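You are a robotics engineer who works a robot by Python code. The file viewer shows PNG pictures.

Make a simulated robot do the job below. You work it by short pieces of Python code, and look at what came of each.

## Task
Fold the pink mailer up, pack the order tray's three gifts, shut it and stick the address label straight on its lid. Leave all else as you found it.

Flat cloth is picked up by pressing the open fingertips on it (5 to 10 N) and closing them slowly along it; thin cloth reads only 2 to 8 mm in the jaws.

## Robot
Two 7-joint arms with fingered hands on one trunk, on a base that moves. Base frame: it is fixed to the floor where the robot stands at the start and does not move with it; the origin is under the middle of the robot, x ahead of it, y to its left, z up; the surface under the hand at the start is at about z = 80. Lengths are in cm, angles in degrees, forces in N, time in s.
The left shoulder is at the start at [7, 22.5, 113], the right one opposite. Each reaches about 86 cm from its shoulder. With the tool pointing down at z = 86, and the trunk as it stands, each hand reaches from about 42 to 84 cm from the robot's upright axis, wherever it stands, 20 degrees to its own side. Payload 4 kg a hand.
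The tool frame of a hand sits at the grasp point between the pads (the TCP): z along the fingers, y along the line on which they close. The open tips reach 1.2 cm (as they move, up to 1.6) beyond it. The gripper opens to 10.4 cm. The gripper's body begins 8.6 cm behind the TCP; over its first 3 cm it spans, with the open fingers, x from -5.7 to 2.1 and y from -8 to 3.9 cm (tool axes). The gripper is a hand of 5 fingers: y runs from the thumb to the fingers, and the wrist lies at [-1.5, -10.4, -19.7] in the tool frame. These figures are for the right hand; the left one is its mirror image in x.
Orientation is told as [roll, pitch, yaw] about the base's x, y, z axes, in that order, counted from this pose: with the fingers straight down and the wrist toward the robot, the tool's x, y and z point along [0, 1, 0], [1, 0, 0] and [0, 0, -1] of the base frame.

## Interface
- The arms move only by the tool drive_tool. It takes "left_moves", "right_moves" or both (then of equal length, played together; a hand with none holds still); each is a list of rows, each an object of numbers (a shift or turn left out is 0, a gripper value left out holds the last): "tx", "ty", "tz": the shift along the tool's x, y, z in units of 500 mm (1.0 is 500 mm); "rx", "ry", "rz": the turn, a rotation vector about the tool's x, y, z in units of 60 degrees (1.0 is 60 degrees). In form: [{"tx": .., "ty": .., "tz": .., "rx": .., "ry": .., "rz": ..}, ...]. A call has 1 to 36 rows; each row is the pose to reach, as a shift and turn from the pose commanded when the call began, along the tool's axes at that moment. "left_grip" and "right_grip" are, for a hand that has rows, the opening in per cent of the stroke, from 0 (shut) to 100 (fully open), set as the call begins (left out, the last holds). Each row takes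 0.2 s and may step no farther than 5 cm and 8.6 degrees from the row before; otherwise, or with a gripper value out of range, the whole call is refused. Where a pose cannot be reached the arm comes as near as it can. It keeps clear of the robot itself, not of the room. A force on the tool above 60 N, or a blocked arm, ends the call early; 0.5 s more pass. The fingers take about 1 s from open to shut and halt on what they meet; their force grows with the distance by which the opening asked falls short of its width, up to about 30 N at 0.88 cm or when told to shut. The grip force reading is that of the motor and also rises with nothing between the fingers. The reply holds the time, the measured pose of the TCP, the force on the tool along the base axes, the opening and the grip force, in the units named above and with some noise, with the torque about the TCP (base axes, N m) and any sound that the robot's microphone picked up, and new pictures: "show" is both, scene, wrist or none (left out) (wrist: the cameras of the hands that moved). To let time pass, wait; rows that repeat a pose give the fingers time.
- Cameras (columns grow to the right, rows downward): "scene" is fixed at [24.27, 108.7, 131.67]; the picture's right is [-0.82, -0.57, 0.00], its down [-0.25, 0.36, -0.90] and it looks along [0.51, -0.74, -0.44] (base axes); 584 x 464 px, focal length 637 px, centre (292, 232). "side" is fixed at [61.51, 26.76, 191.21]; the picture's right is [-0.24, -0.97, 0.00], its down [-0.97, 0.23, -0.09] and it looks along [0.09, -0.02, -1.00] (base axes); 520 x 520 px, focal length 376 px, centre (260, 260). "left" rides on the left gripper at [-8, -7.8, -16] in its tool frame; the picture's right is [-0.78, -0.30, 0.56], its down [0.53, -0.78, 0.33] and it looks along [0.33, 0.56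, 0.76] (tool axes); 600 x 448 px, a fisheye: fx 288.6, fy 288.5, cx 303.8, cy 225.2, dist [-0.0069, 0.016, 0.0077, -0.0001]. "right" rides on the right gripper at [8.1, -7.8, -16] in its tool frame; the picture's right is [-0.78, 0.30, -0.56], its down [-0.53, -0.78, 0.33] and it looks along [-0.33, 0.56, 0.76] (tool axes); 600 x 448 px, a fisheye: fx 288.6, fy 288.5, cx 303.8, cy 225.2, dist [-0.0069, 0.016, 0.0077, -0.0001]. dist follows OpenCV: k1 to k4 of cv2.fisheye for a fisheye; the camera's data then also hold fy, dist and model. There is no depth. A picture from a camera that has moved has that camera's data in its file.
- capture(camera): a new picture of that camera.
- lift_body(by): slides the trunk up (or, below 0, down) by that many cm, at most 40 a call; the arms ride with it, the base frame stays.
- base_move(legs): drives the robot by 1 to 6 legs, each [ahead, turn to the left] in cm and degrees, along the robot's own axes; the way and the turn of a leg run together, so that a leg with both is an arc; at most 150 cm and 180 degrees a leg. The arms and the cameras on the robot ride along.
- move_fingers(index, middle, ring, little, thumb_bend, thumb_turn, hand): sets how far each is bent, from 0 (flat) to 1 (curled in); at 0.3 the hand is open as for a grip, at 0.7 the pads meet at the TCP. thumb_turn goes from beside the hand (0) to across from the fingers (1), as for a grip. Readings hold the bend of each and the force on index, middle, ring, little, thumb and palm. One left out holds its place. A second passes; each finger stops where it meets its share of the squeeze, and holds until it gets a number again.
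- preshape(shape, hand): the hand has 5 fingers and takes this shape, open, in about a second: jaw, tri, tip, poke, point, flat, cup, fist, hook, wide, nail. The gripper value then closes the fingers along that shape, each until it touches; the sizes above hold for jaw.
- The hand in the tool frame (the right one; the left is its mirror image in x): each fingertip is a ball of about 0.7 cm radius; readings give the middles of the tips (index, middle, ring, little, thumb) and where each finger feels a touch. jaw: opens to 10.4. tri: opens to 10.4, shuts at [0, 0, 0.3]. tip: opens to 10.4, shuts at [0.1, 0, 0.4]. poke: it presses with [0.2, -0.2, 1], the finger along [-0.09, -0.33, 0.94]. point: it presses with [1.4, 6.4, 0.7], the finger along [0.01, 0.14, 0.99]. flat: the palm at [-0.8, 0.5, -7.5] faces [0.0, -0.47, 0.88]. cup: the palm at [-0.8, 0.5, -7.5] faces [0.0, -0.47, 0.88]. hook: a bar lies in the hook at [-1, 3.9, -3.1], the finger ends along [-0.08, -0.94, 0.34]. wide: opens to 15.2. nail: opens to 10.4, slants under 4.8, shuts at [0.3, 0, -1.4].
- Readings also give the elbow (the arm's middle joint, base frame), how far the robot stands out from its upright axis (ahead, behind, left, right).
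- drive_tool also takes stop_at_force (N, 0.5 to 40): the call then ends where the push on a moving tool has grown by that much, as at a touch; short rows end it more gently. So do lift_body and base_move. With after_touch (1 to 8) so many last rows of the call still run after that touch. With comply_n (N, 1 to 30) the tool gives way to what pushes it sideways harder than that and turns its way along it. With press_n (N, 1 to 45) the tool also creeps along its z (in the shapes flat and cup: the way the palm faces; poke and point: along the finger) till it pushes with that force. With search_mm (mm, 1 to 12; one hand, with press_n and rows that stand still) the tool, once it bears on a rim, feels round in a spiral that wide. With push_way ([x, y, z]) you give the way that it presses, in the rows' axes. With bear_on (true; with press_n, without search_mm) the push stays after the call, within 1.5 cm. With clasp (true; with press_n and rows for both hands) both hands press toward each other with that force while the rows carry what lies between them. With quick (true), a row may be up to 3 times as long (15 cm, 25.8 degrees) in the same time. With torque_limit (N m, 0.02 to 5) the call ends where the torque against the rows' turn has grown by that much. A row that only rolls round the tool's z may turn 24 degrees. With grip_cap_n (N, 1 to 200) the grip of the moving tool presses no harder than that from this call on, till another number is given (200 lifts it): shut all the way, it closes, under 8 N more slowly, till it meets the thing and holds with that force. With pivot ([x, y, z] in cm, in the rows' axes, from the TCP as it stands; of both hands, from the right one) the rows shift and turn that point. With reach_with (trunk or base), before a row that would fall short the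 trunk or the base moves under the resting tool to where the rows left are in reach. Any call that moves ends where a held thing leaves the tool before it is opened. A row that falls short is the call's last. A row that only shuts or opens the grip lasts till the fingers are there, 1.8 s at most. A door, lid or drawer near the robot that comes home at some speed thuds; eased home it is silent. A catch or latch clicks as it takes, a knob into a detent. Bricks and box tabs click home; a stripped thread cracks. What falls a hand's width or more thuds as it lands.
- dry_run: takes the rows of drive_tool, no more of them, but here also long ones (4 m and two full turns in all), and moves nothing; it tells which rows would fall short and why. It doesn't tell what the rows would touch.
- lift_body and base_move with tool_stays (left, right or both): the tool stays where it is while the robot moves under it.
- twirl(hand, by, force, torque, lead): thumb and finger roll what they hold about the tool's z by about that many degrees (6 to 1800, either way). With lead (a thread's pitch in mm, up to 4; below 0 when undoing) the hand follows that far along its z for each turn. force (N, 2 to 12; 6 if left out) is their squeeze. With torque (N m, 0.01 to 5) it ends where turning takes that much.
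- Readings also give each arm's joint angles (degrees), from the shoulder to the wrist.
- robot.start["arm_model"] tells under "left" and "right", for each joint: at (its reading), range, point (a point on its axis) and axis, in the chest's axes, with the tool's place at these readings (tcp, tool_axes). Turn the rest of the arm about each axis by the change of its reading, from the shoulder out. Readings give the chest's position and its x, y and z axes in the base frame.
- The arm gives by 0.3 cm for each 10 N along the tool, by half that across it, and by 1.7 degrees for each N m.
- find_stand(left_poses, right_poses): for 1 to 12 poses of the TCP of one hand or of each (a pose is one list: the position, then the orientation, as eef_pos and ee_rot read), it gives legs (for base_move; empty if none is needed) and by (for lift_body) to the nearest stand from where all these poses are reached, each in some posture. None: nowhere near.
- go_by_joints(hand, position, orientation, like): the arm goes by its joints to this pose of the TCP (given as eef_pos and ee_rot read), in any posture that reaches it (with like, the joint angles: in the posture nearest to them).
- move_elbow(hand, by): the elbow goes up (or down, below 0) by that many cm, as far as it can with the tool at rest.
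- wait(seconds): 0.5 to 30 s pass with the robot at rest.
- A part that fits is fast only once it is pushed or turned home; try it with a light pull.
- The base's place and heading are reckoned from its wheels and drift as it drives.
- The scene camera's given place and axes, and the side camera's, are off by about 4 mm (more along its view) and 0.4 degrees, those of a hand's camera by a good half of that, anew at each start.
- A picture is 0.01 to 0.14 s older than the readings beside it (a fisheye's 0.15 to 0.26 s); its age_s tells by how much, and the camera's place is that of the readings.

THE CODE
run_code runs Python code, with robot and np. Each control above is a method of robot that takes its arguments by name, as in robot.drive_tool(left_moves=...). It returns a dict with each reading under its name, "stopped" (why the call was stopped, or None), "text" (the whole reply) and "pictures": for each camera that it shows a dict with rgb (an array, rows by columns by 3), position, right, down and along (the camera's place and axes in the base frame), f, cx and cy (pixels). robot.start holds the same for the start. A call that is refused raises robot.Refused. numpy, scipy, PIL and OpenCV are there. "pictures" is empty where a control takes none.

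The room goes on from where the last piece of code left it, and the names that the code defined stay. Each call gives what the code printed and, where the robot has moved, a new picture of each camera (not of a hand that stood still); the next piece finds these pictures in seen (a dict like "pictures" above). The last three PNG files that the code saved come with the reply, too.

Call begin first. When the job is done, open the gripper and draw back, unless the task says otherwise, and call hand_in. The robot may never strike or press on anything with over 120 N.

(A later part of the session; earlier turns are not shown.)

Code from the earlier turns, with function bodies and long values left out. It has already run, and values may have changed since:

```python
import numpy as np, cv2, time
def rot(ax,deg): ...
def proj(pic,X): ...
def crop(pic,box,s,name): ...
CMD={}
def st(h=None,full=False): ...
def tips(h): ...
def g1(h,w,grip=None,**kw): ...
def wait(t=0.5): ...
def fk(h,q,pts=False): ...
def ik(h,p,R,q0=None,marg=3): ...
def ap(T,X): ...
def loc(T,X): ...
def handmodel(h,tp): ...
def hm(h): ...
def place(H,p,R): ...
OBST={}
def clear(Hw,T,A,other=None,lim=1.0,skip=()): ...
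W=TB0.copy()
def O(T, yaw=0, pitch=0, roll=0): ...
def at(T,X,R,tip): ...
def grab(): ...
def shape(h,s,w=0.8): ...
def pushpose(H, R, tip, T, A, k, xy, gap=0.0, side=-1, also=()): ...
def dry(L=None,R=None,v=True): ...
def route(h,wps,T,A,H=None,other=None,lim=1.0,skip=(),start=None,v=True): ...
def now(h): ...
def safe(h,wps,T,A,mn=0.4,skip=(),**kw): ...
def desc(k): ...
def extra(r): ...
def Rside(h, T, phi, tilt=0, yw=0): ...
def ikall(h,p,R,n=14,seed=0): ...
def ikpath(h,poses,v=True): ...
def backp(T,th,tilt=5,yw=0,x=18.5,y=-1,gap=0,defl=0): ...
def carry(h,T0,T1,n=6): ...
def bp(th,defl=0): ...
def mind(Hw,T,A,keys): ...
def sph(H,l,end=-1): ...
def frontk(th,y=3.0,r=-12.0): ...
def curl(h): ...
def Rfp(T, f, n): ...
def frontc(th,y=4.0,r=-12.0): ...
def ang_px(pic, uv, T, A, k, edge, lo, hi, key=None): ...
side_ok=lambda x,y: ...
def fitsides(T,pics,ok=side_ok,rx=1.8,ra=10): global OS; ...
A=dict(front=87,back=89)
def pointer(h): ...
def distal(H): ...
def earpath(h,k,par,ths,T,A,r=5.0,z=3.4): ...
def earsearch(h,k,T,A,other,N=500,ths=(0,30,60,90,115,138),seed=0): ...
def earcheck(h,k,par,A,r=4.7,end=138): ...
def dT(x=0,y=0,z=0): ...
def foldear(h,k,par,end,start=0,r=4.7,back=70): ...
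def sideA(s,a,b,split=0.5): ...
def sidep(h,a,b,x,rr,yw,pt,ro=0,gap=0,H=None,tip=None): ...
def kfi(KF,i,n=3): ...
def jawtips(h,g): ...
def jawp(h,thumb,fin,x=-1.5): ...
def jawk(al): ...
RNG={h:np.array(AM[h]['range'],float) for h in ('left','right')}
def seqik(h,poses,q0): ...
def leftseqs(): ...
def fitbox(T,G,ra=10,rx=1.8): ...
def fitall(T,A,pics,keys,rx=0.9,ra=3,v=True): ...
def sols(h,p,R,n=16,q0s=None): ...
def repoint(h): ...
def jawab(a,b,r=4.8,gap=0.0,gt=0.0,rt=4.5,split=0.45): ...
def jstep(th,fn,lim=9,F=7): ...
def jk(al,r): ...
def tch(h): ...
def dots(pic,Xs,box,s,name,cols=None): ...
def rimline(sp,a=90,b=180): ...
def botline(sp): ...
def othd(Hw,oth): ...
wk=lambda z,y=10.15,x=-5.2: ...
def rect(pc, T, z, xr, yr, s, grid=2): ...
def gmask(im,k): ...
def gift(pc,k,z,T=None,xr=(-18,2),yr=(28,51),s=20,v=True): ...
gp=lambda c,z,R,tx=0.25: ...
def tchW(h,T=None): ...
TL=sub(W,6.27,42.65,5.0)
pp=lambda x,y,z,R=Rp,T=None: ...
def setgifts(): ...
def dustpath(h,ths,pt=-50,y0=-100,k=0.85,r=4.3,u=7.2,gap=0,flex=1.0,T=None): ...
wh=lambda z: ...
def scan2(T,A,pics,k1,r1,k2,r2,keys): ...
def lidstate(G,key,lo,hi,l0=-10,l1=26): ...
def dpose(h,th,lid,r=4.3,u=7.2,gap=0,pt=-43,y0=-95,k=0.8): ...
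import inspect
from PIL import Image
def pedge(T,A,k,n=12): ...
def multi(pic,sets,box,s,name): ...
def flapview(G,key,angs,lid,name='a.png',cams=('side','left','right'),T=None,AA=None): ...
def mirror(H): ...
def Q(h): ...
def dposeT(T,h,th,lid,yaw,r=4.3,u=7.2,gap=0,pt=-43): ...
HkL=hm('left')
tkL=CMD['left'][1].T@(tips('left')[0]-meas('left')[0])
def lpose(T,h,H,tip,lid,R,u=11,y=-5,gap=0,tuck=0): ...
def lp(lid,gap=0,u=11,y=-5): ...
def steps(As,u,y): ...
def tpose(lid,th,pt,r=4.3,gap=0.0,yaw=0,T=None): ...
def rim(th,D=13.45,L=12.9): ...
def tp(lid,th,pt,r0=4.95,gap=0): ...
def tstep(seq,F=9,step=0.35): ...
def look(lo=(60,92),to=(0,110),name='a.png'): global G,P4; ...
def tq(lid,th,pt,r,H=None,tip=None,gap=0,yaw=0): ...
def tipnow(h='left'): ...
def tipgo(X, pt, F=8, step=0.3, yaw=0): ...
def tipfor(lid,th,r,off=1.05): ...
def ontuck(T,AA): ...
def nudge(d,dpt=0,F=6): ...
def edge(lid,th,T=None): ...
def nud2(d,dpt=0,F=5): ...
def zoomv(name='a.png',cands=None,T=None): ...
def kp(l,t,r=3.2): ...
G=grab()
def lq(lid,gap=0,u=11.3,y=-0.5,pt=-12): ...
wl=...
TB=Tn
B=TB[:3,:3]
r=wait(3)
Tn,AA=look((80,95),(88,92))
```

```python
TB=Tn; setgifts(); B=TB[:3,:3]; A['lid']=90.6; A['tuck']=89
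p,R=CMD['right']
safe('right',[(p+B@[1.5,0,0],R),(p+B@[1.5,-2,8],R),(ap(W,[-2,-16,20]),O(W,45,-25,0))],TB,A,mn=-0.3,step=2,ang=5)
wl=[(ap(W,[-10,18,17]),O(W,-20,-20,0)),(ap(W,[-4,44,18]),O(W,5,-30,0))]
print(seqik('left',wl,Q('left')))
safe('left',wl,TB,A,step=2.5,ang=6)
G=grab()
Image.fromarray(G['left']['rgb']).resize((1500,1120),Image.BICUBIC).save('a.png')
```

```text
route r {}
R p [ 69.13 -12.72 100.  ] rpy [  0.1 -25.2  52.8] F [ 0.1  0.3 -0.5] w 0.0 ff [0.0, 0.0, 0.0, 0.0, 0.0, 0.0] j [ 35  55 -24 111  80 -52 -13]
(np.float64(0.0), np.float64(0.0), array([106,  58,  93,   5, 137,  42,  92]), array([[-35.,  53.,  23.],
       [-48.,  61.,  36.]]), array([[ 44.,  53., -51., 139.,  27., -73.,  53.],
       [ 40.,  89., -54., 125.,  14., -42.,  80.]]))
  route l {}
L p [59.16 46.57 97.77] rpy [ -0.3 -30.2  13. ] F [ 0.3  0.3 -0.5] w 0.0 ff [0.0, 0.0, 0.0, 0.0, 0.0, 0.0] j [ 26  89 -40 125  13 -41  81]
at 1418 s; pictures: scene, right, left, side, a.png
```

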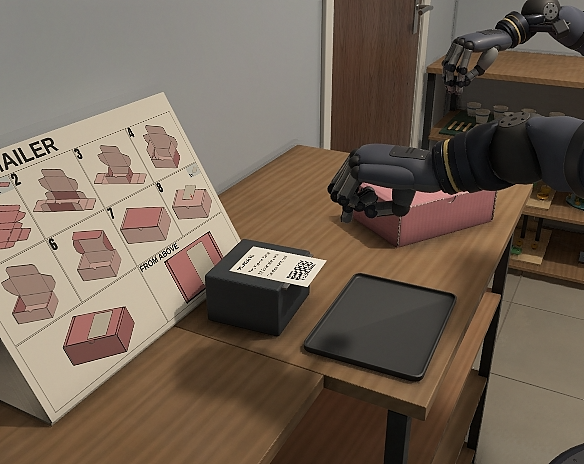

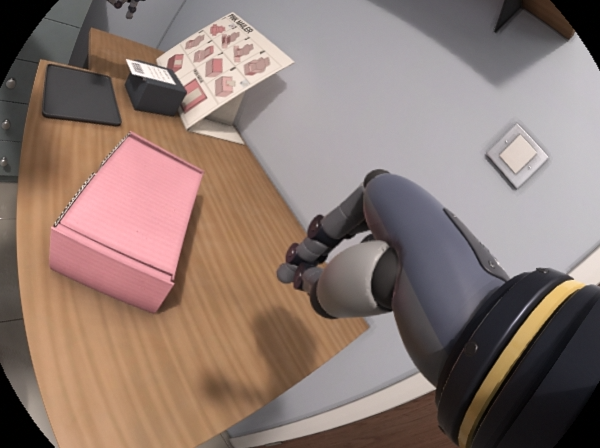

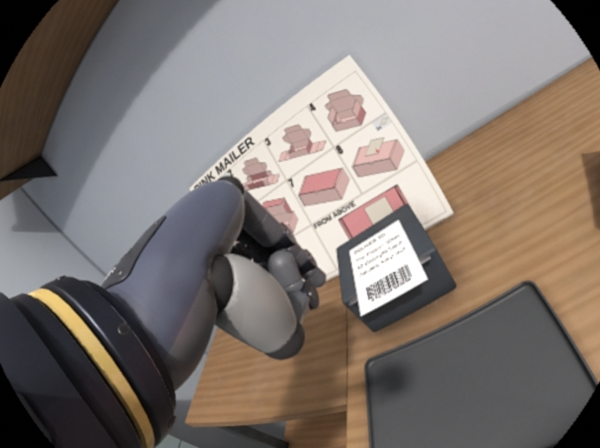

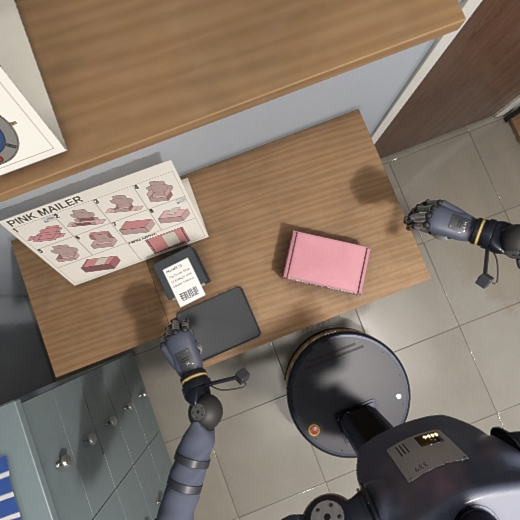

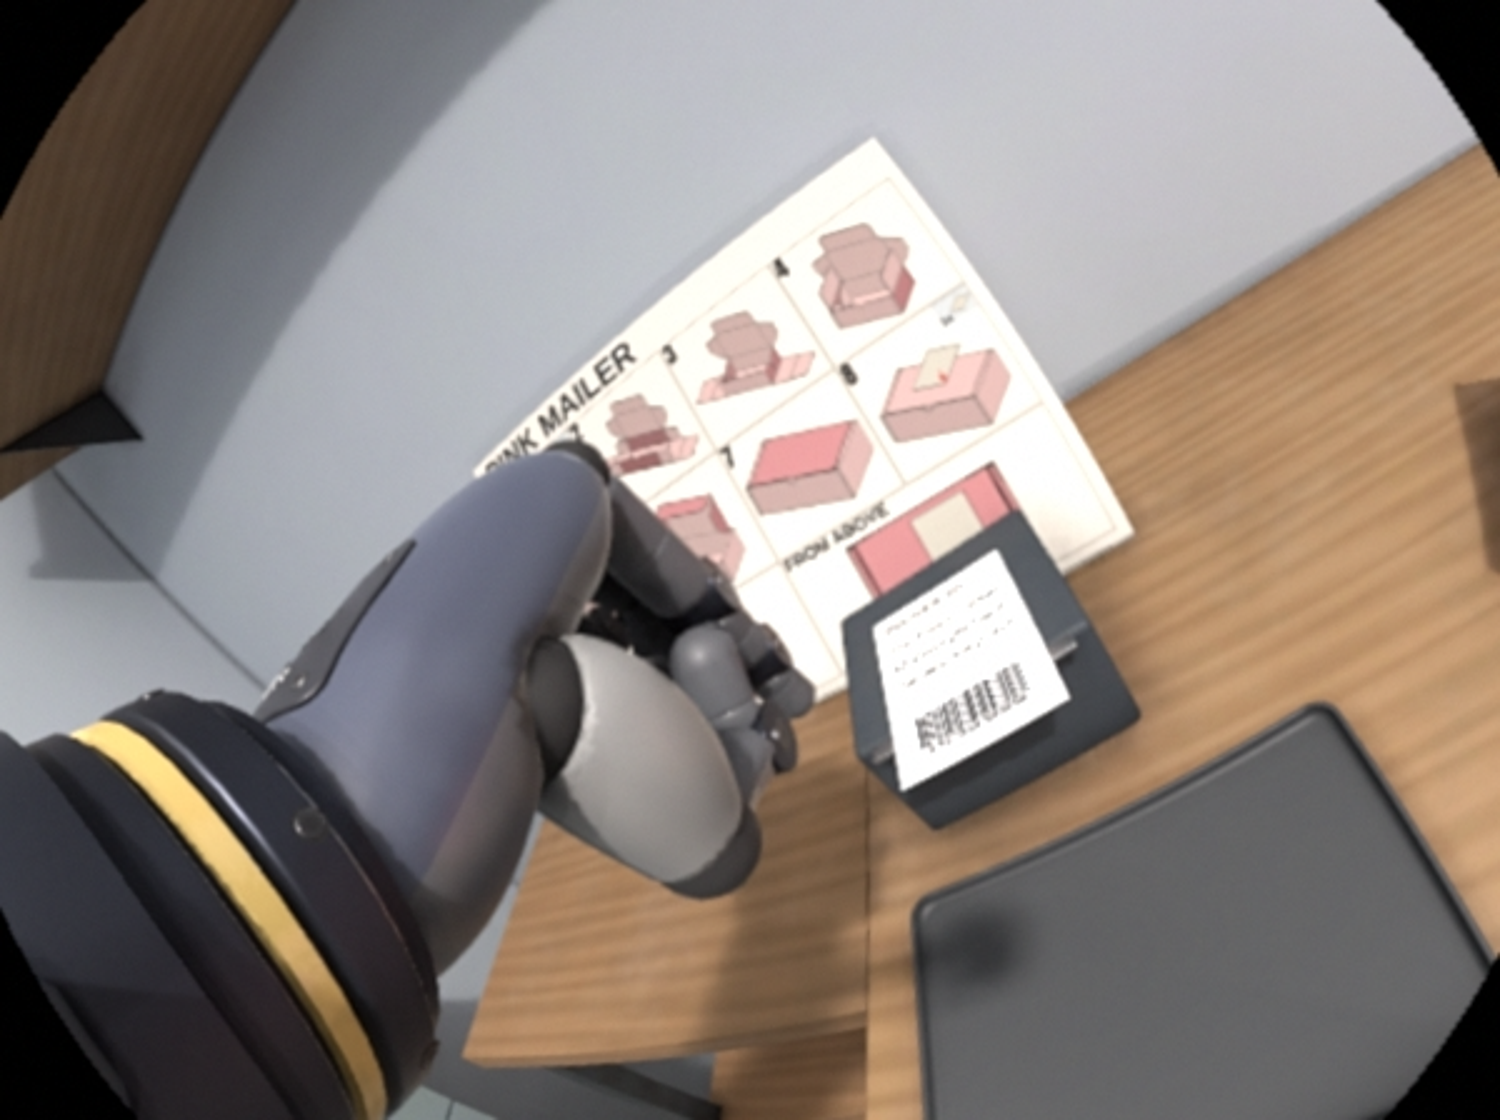

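```python
print({k:v for k,v in OBST.items() if k in('board','printer','label','tray','wall')} if isinstance(OBST,dict) else OBST)
for w in [(ap(W,[13,38,23]),O(W,15,-32,0)),(ap(W,[14,40,24]),O(W,20,-30,0))]:
    print(clear(place(hm('left'),*w),TB,A,lim=8)[:5],seqik('left',[w],Q('left'))[:3])
```

```text
{'wall': (array([[ 0.99, -0.13,  0.  , 69.09],
       [ 0.13,  0.99,  0.  ,  3.51],
       [ 0.  ,  0.  ,  1.  , 80.  ],
       [ 0.  ,  0.  ,  0.  ,  1.  ]]), [37, -200, -80], [60, 200, 120]), 'printer': (array([[ 0.98, -0.22,  0.  , 69.56],
       [ 0.22,  0.98,  0.  , 46.61],
       [ 0.  ,  0.  ,  1.  , 80.  ],
       [ 0.  ,  0.  ,  0.  ,  1.  ]]), [-3.3, -5.8, 0], [8.0, 5.8, 7.42]), 'board': (array([[ 0.99, -0.13,  0.  , 69.09],
       [ 0.13,  0.99,  0.  ,  3.51],
       [ 0.  ,  0.  ,  1.  , 80.  ],
       [ 0.  ,  0.  ,  0.  ,  1.  ]]), [17, 32.5, 0], [37, 76, 28]), 'label': (array([[ 0.98, -0.22,  0.  , 69.56],
       [ 0.22,  0.98,  0.  , 46.61],
       [ 0.  ,  0.  ,  1.  , 80.  ],
       [ 0.  ,  0.  ,  0.  ,  1.  ]]), [-5.75, -3.85, 7.4], [5.75, 3.85, 7.5]), 'tray': (array([[ 0.99, -0.13,  0.  , 69.09],
       [ 0.13,  0.99,  0.  ,  3.51],
       [ 0.  ,  0.  ,  1.  , 80.  ],
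       [ 0.  ,  0.  ,  0.  ,  1.  ]]), [-16.3, 28.4, 0], [0.5, 49.9, 1.6])}
[(2.35, 'board', 'mi1'), (2.83, 'board', 'ix2'), (3.63, 'board', 'ri1'), (4.86, 'board', 'li1'), (5.44, 'board', 'th3')] (np.float64(0.0), np.float64(0.0), array([111,  72,  97,  47, 149,  51, 114]))
[(1.36, 'board', 'mi1'), (1.75, 'board', 'ix2'), (2.75, 'board', 'ri1'), (4.19, 'board', 'li1'), (4.22, 'board', 'th3')] (np.float64(0.0), np.float64(0.0), array([108,  70,  97,  52, 148,  47, 114]))
at 1418 s; pictures: none, as the robot has not moved
```

```python
safe('left',[(ap(W,[13,38,23]),O(W,15,-32,0))],TB,A,step=2.5,ang=6)
G=grab()
Image.fromarray(G['left']['rgb']).resize((1500,1120),Image.BICUBIC).save('a.png')
```

```text
route l {}
L p [ 76.86  42.82 102.92] rpy [ -0.2 -31.6  23. ] F [-0.7 -0.4 -0.3] w 0.0 ff [0.0, 0.0, 0.0, 0.0, 0.0, 0.1] j [ 54  47 -44  97  14 -65  54]
at 1420 s; pictures: scene, left, side, a.png
```

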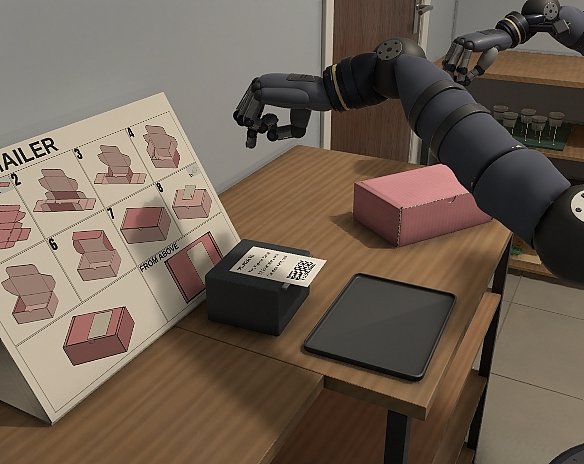

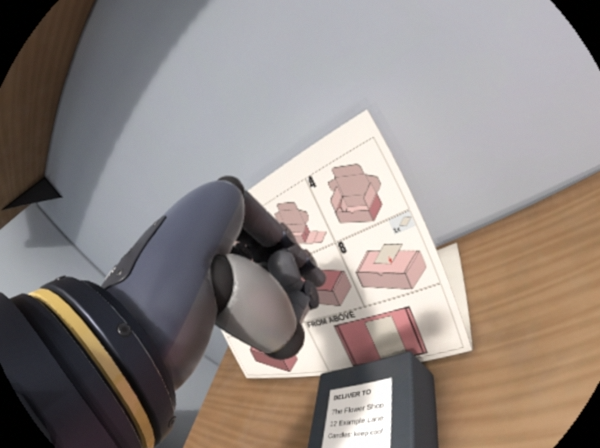

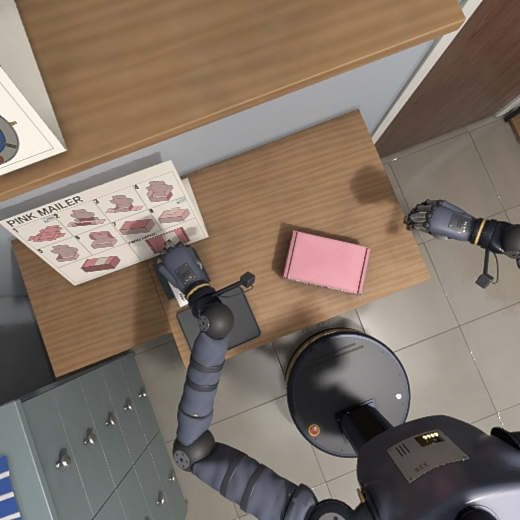

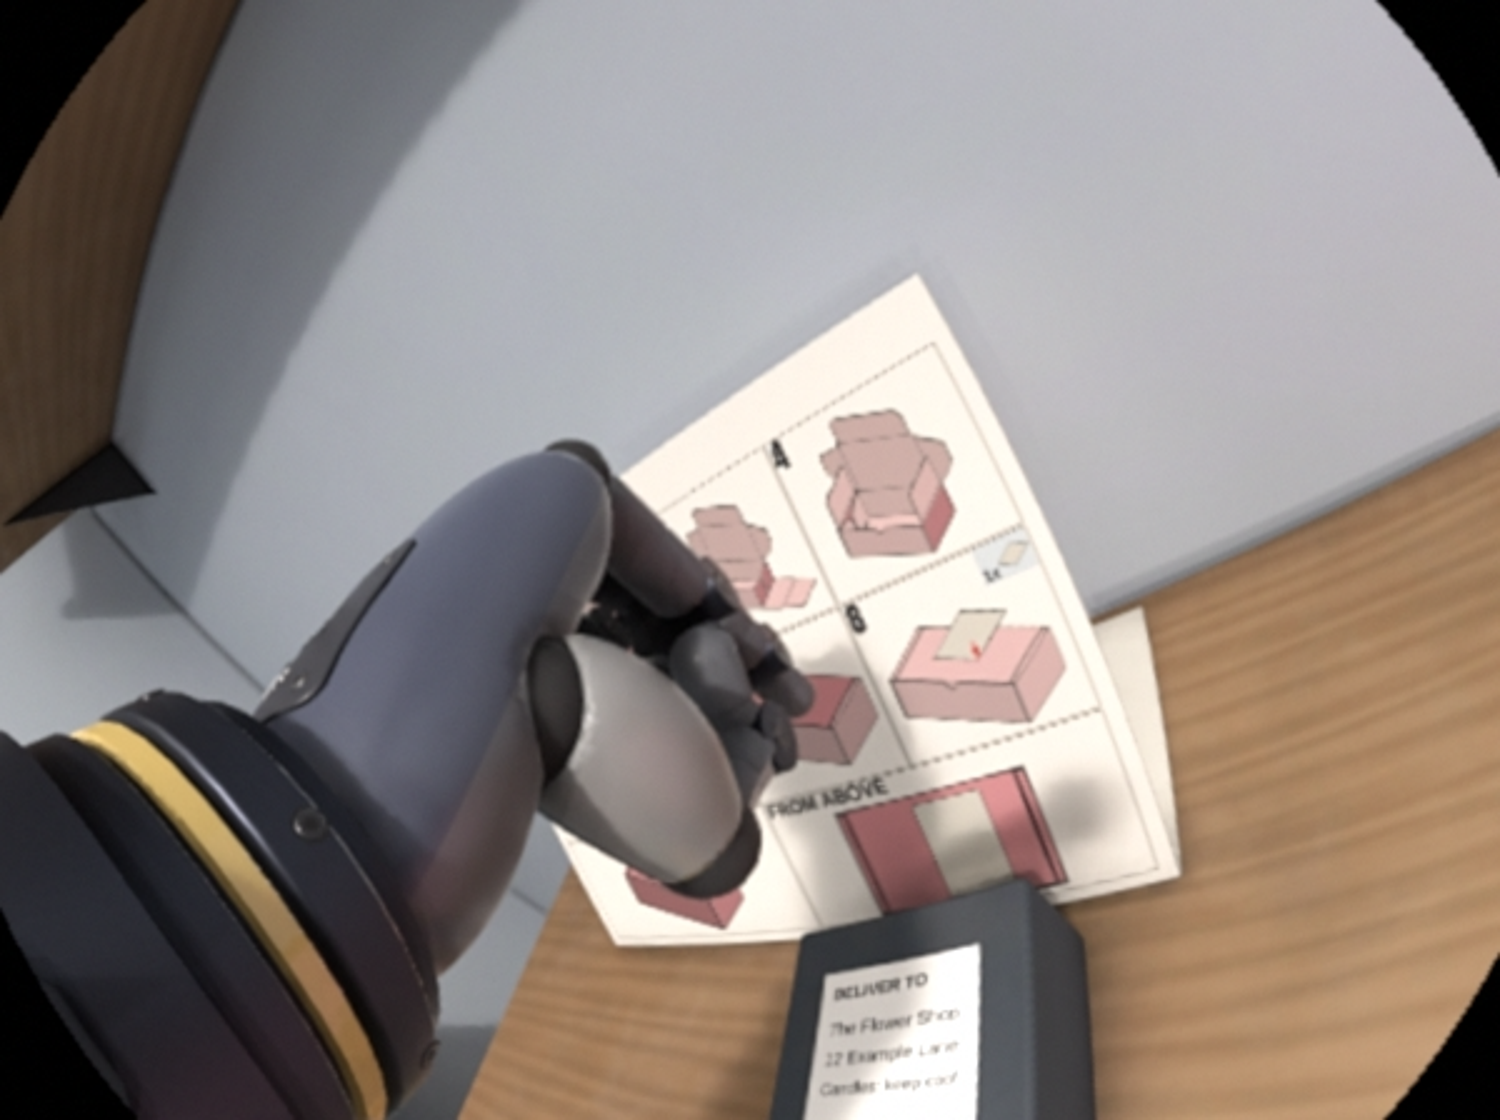

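```python
def U(T,yaw=0,nose=0,roll=0):
    R=O(T,yaw,-90+nose,0); return R@rot([0,0,1],180+roll)
print(U(W).round(2))
Hj=handmodel('left',jawtips('left',24)); H0=handmodel('left',jawtips('left',0))
tz=np.array([0,0,0.4])
pick=at(TL,(-4.6,0,7.55),U(TL),tz); 
place_=at(TB,(-4.4,-1.9,10.0),U(TB,0,15),tz)
print('pick',clear(place(Hj,*pick),TB,A,lim=3)); print('place',clear(place(H0,*place_),TB,A,lim=2.5))
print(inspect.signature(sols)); print(RNG['left'])
for nm,w in (('pick',pick),('place',place_)):
    ss=sols('left',*w)
    print(nm); 
    for s in ss[:8]: print('  ',s)
```

```text
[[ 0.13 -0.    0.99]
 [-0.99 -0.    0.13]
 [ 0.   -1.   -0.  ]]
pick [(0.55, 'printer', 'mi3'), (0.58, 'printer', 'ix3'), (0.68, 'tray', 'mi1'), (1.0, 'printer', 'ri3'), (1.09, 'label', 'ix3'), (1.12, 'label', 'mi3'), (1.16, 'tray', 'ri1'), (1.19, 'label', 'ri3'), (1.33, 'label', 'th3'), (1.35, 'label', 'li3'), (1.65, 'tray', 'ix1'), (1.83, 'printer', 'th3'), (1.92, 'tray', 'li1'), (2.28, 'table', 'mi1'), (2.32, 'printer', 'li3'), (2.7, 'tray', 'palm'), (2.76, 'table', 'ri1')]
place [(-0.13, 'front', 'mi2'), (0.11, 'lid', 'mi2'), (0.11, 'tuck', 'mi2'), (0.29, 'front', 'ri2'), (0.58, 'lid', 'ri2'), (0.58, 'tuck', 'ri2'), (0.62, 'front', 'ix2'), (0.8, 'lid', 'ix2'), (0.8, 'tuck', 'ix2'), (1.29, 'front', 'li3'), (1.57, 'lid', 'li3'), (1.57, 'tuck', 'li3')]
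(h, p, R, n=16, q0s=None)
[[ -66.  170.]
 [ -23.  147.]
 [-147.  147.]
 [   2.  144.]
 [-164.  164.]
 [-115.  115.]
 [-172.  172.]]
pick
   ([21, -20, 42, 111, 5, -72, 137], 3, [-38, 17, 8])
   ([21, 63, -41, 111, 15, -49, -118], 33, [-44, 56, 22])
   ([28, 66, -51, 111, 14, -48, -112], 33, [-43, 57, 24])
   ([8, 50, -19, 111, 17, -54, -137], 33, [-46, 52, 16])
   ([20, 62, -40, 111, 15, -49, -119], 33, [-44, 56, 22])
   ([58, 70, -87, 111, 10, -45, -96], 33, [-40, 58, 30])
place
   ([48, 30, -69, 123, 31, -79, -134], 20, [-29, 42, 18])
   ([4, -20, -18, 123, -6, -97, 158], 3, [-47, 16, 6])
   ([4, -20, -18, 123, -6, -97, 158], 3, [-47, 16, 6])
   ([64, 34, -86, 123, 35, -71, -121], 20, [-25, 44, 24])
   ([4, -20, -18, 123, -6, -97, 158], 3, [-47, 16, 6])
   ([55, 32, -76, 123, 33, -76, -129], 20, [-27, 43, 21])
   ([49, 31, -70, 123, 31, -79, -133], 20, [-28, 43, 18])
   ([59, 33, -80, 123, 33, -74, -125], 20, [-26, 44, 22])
at 1420 s; pictures: none, as the robot has not moved
```

```python
safe('left',[(ap(W,[-5,41,24]),O(W,5,-35,0))],TB,A,step=2.5,ang=6)
shape('left','jaw'); g1('left',(None,None),grip=26,hold=3)
pre=at(TL,(-11,0,17),U(TL,0,5),tz)
q0=Q('left'); q1,e,ea=ik('left',*pre,np.array([25,65,-45,115,15,-55,-115.])); print(q0.round(),q1.round(),e,ea)
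print(type(fk('left',q0)), [np.shape(v) for v in fk('left',q0)])
wps=[tuple(fk('left',q0+(q1-q0)*t)) for t in np.linspace(0,1,19)[1:]]
print(np.array([loc(W,w[0]) for w in wps]).round(0).T)
print(route('left',wps,TB,A,lim=6,other=now('right')))
print(dry(L=wps))
```

```text
route l {}
L p [ 58.76  43.65 103.76] rpy [ -0.2 -35.3  13. ] F [ 0.1 -0.4  0.3] w 0.0 ff [0.0, 0.0, 0.0, 0.1, 0.0, 0.1] j [ 28  90 -34 133  15 -49  81]
L p [ 58.54  43.67 103.67] rpy [ -0.1 -35.3  13.1] F [-0.2  0.3 -0.4] w 2.63 ff [0.0, 0.0, 0.0, 0.0, 0.0, 0.1] j [ 28  90 -34 133  15 -49  81]
[ 28.  90. -34. 133.  15. -49.  81.] [  28.   80.  -40.  131.   33.  -61. -115.] 0.0003021312600416948 0.0005987580360454259
<class 'tuple'> [(3,), (3, 3)]
[[-5. -6. -6. -6. -6. -6. -6. -6. -6. -6. -6. -6. -6. -6. -5. -5. -5. -5.]
 [42. 42. 43. 44. 44. 45. 45. 45. 45. 45. 45. 45. 45. 45. 44. 43. 43. 42.]
 [23. 22. 21. 21. 20. 20. 20. 20. 19. 19. 19. 19. 19. 19. 18. 18. 18. 17.]]
  route l {}
{}
  dry: every row is in reach
True
at 1426 s; pictures: scene, left, side
```

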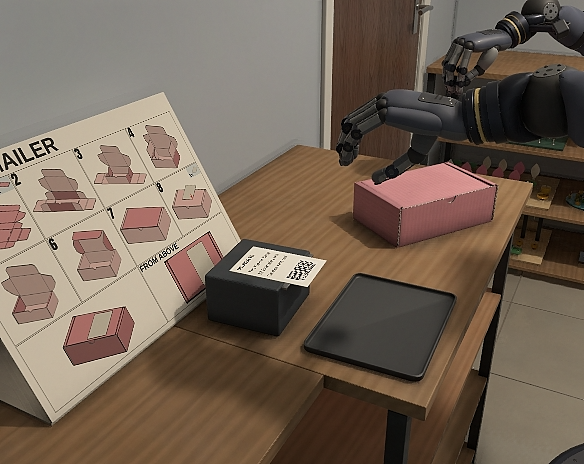

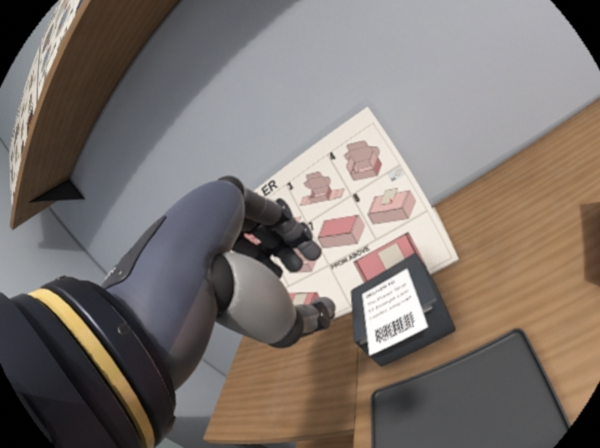

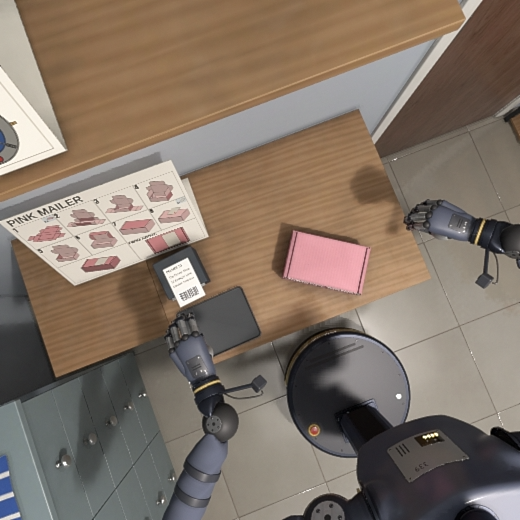

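```python
g1('left',wps,step=2.5,ang=7.5)
Gs=[grab()]
w=at(TL,(-9.5,0,9.5),U(TL,0,5),tz)
safe('left',w,TB,A,step=1.5,ang=4)
G=grab(); Gs.append(G)
LC=np.array([[-5.7,-3.8,7.45],[-5.7,3.8,7.45],[5.7,3.8,7.45],[5.7,-3.8,7.45]])
def outline(C,n=14): return np.array([a+(b-a)*t for a,b in zip(C,np.roll(C,-1,0)) for t in np.linspace(0,1,n,endpoint=False)])
X=np.array([ap(TL,x) for x in outline(LC)])
def auto(pic,sets,name,m=25,S_=1000):
    Uv=np.array([np.ravel(proj(pic,x))[:2] for x in sets[0][0]]); c=(Uv.min(0)+Uv.max(0))/2; r=(Uv.max(0)-Uv.min(0)).max()/2+m
    box=tuple(int(v) for v in (c[0]-r,c[1]-r,c[0]+r,c[1]+r)); print(name,box,round(S_/(box[2]-box[0]),3)); return multi(pic,sets,box,S_/(box[2]-box[0]),name)
auto(G['left'],[(X,'red'),(tips('left'),'lime')],'a.png',m=45); auto(G['scene'],[(X,'red'),(tips('left'),'lime')],'b.png',m=50); auto(Gs[0]['left'],[(X,'red')],'c.png')
```

```text
L p [58.32 43.99 97.07] rpy [   0.1   84.6 -167.2] F [0.4 0.4 0.3] w 2.63 ff [0.1, 0.0, 0.0, 0.1, 0.0, 0.0] j [  36   81  -48  131   34  -60 -114]
  route l {}
L p [59.9  44.57 89.44] rpy [   0.1   85.1 -167.4] F [0.4 0.  0. ] w 2.63 ff [0.0, 0.0, 0.0, 0.0, 0.0, 0.0] j [  32   75  -56  122   21  -53 -109]
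a.png (250, 176, 454, 381) 4.902
b.png (179, 167, 377, 365) 5.051
c.png (262, 153, 413, 303) 6.623
at 1435 s; pictures: scene, left, side, a.png, b.png, c.png
```

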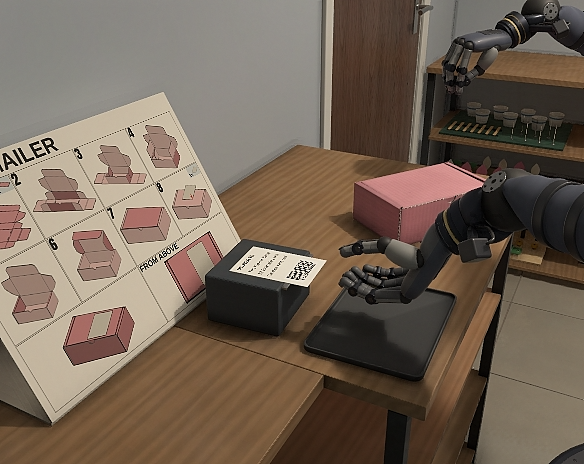

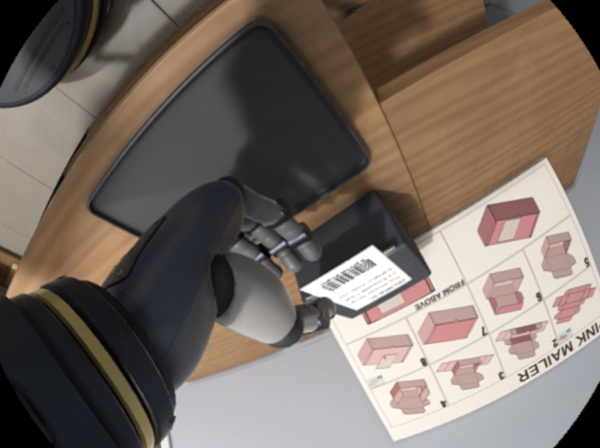

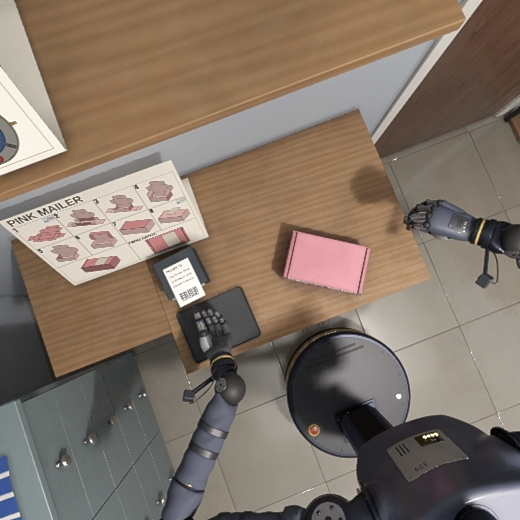

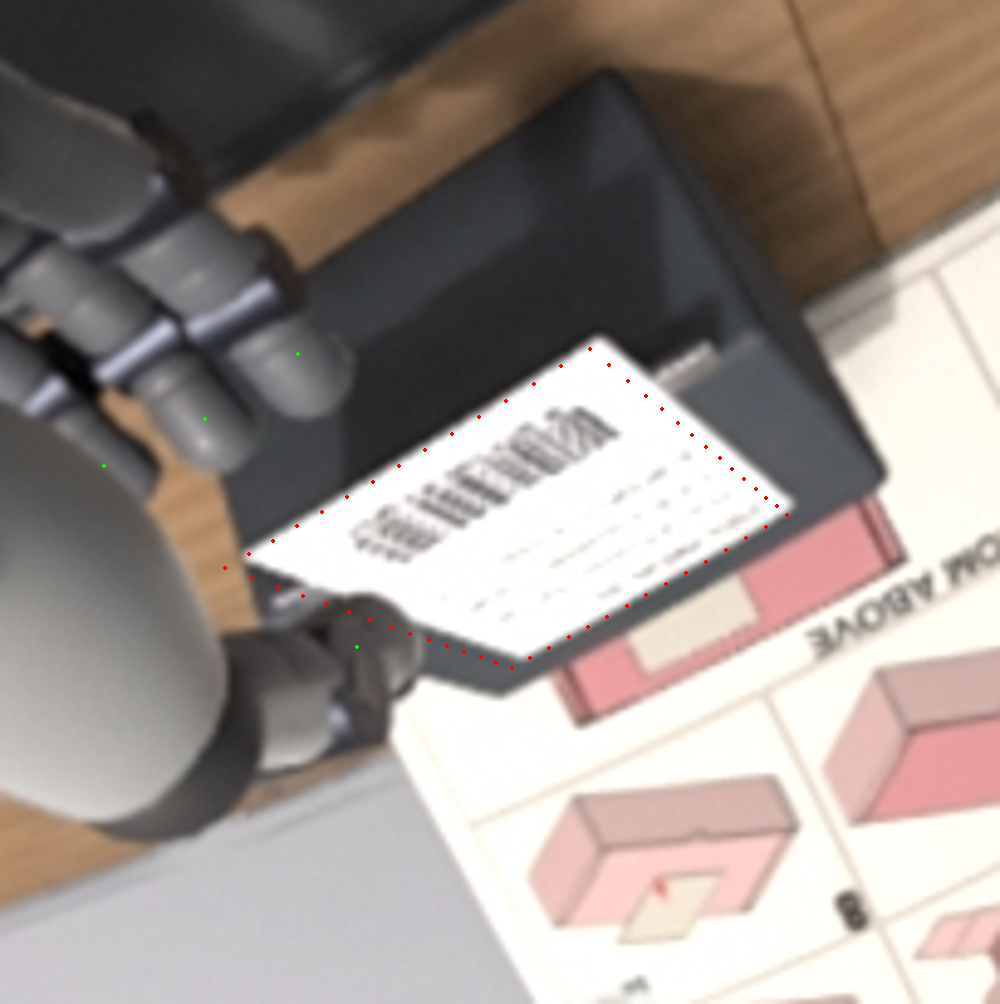

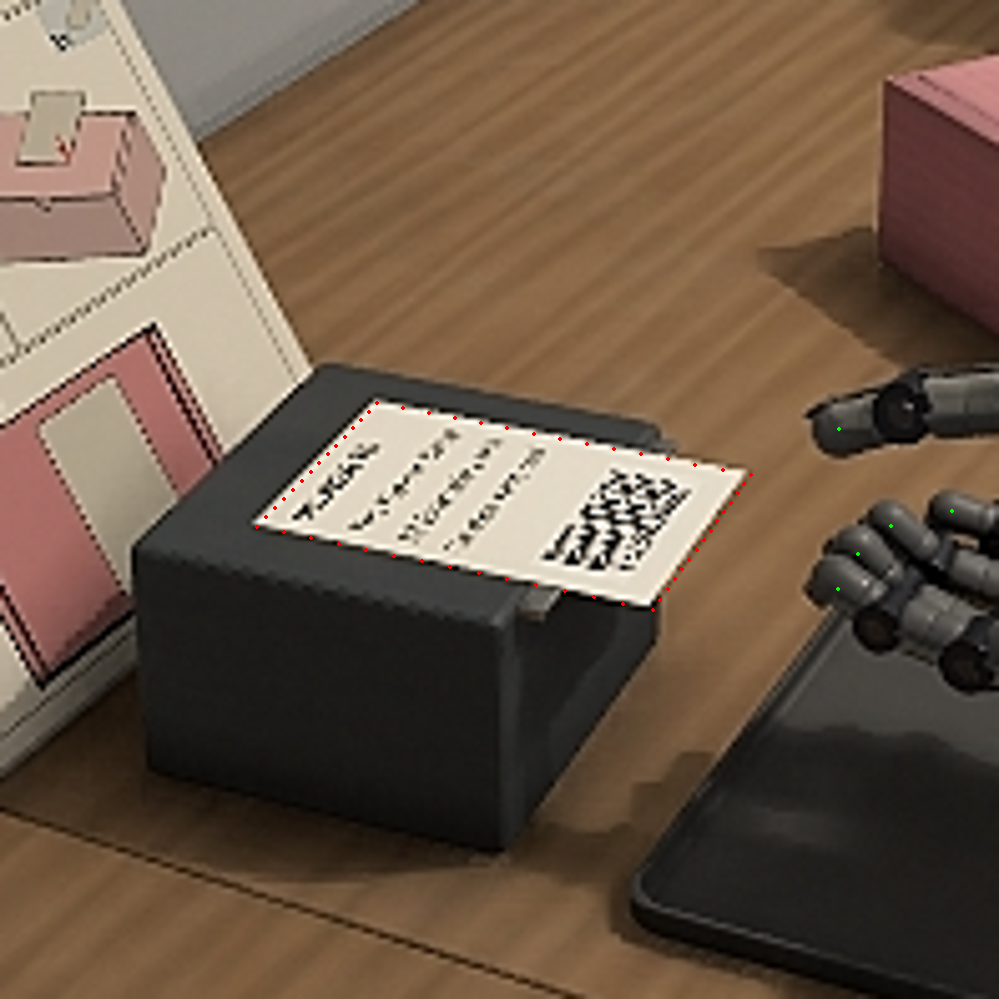

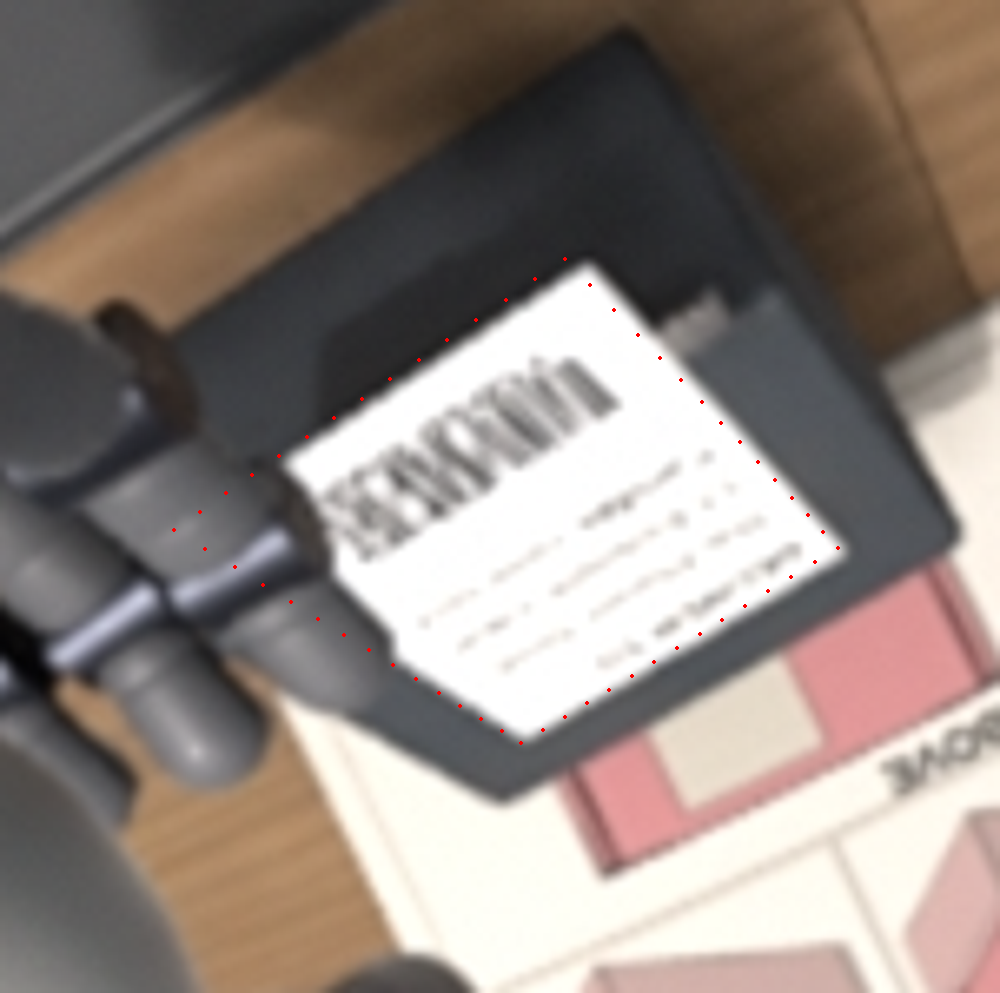

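```python
Rp=U(TL,0,5)
wl=[at(TL,(-8.0,0.1,7.6),Rp,tz),at(TL,(-4.65,0.1,7.55),Rp,tz)]
print(route('left',wl,TB,A,lim=1.5))
g1('left',wl,step=0.5,stop_at_force=3,hold=1)
G=grab(); print(loc(TL,tips('left')).round(2))
auto(G['left'],[(X,'red'),(tips('left'),'lime')],'a.png',m=45); auto(G['scene'],[(X,'red'),(tips('left'),'lime')],'b.png',m=30); auto(G['side'],[(X,'red'),(tips('left'),'lime')],'c.png',m=15)
```

```text
route l {'tray': (0.88, 'mi1', 1), 'label': (1.19, 'ri3', 1), 'printer': (0.87, 'mi3', 1)}
{'tray': (0.88, 'mi1', 1), 'label': (1.19, 'ri3', 1), 'printer': (0.87, 'mi3', 1)}
L p [64.67 45.54 87.64] rpy [  -0.4   85.1 -167.7] F [-0.3  0.6  0.3] w 2.63 ff [0.0, 0.0, 0.1, 0.0, 0.0, 0.0] j [  36   68  -57  111   23  -50 -116]
[[-4.86  0.7   5.5 ]
 [-4.82 -1.1   5.55]
 [-5.21 -2.81  5.56]
 [-6.46 -4.34  5.49]
 [-4.52  0.02  9.84]]
a.png (214, 163, 448, 397) 4.274
b.png (199, 187, 357, 345) 6.329
c.png (142, 241, 222, 321) 12.5
at 1438 s; pictures: scene, left, side, a.png, b.png, c.png
```

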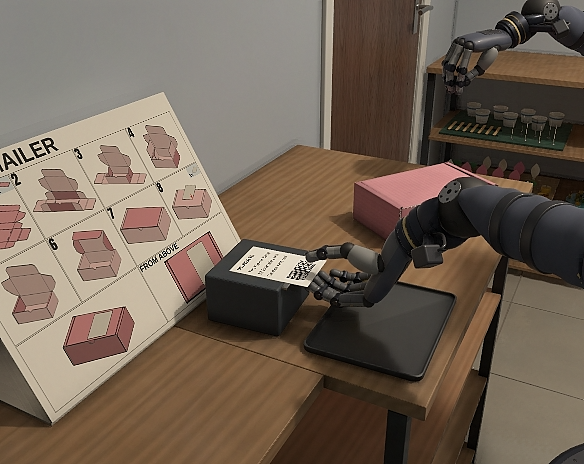

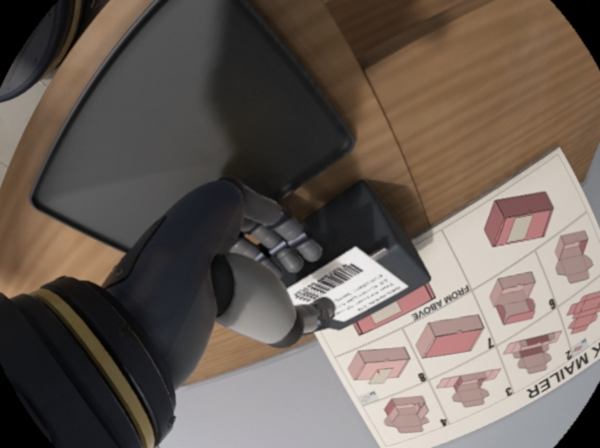

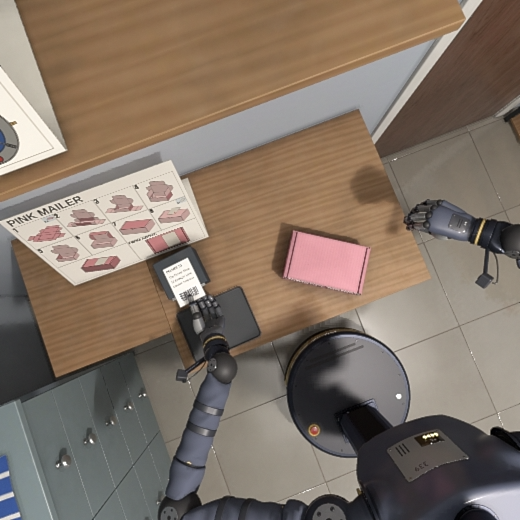

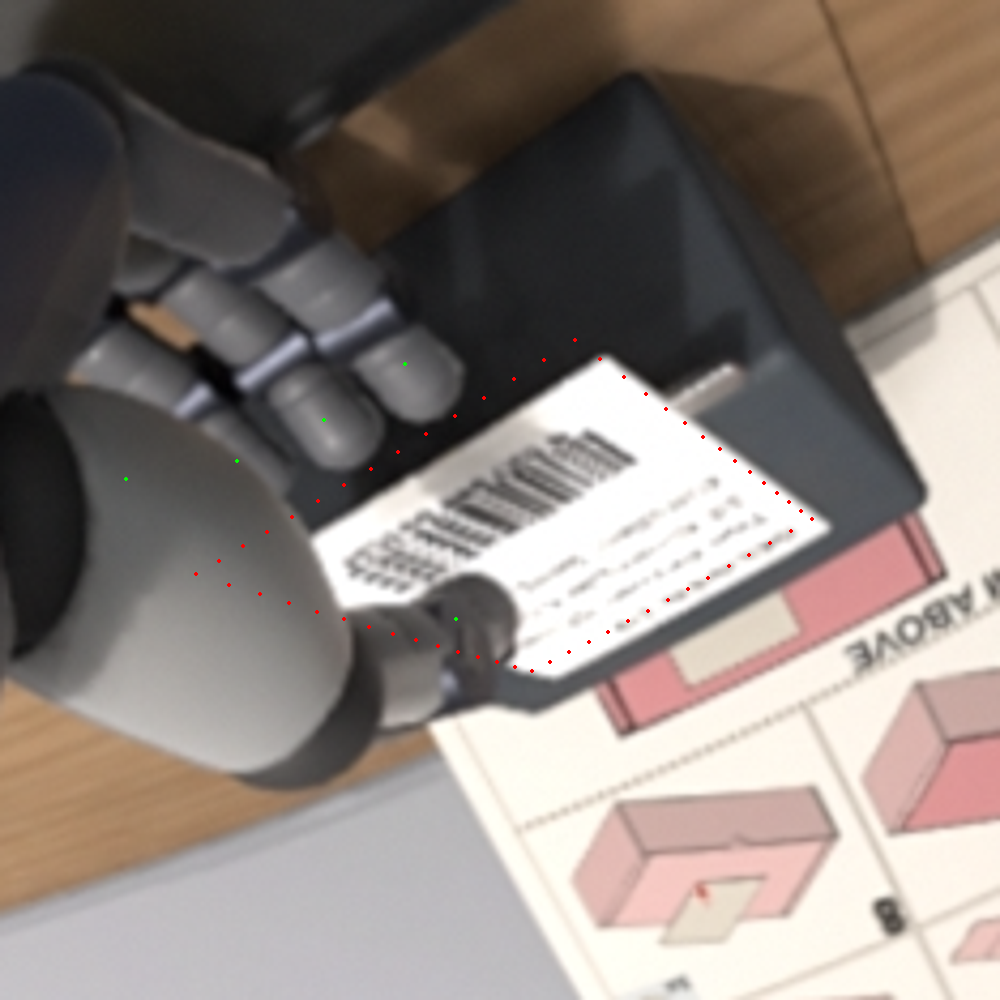

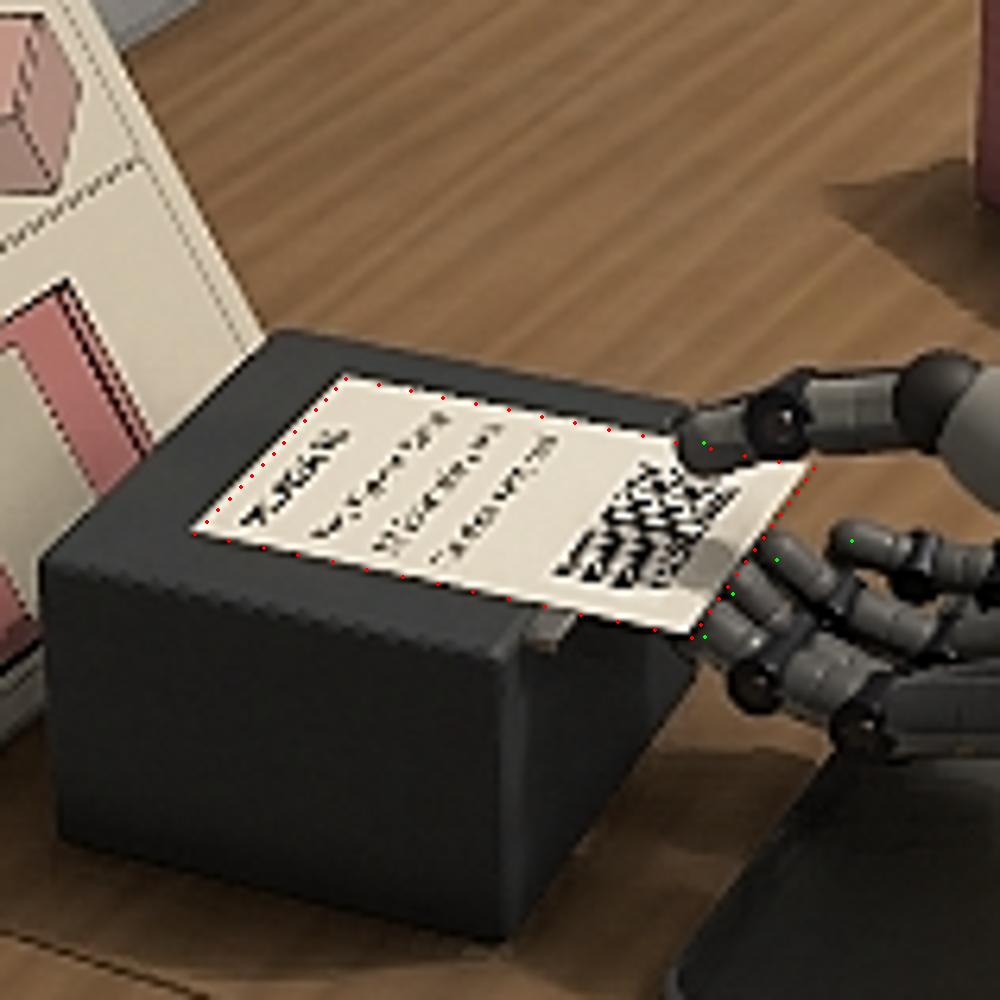

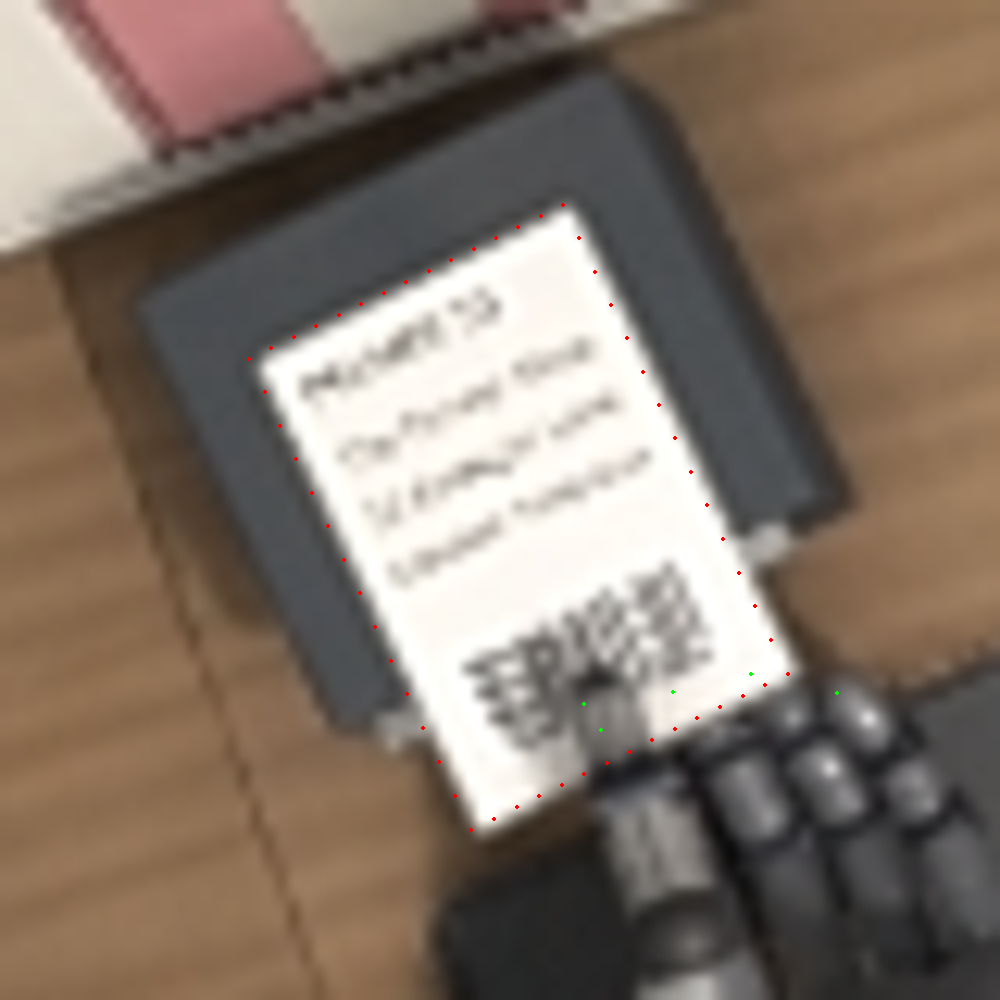

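```python
g1('left',at(TL,(-4.4,0.1,7.5),Rp,tz),step=0.25,stop_at_force=2,quiet=True)
r=g1('left',(None,None),grip=0,hold=8,grip_cap_n=7)
r=wait(0.8); st('left'); print(r['left_mean force'],tchW('left',TL))
G=grab(); print(loc(TL,tips('left')).round(2))
auto(G['left'],[(X,'red'),(tips('left'),'lime')],'a.png',m=45); auto(G['scene'],[(X,'red'),(tips('left'),'lime')],'b.png',m=30)
```

```text
L p [64.81 45.68 87.43] rpy [  -0.3   85.2 -167.9] F [-0.2 -0.6  0.5] w 0.0 ff [3.9, 1.9, 0.4, 0.0, 6.3, 0.0] j [  36   68  -57  111   23  -50 -116]
L p [64.81 45.68 87.43] rpy [  -0.3   85.2 -167.9] F [-0.9 -0.2  0.4] w 0.0 ff [3.8, 1.9, 0.5, 0.1, 6.3, 0.0] j [  36   68  -57  111   23  -50 -116]
[0.15, -0.12, 0.07] [[-4.6, 0.9, 7.5], [-4.5, -1.0, 7.6], [-5.0, -2.5, 7.8], None, [-4.5, 0.1, 7.6]]
[[-4.42  0.76  6.98]
 [-4.52 -0.97  6.97]
 [-4.92 -2.71  6.99]
 [-6.05 -4.    7.37]
 [-4.48  0.18  8.18]]
a.png (210, 163, 447, 400) 4.219
b.png (199, 187, 357, 345) 6.329
at 1442 s; pictures: scene, left, side, a.png, b.png
```

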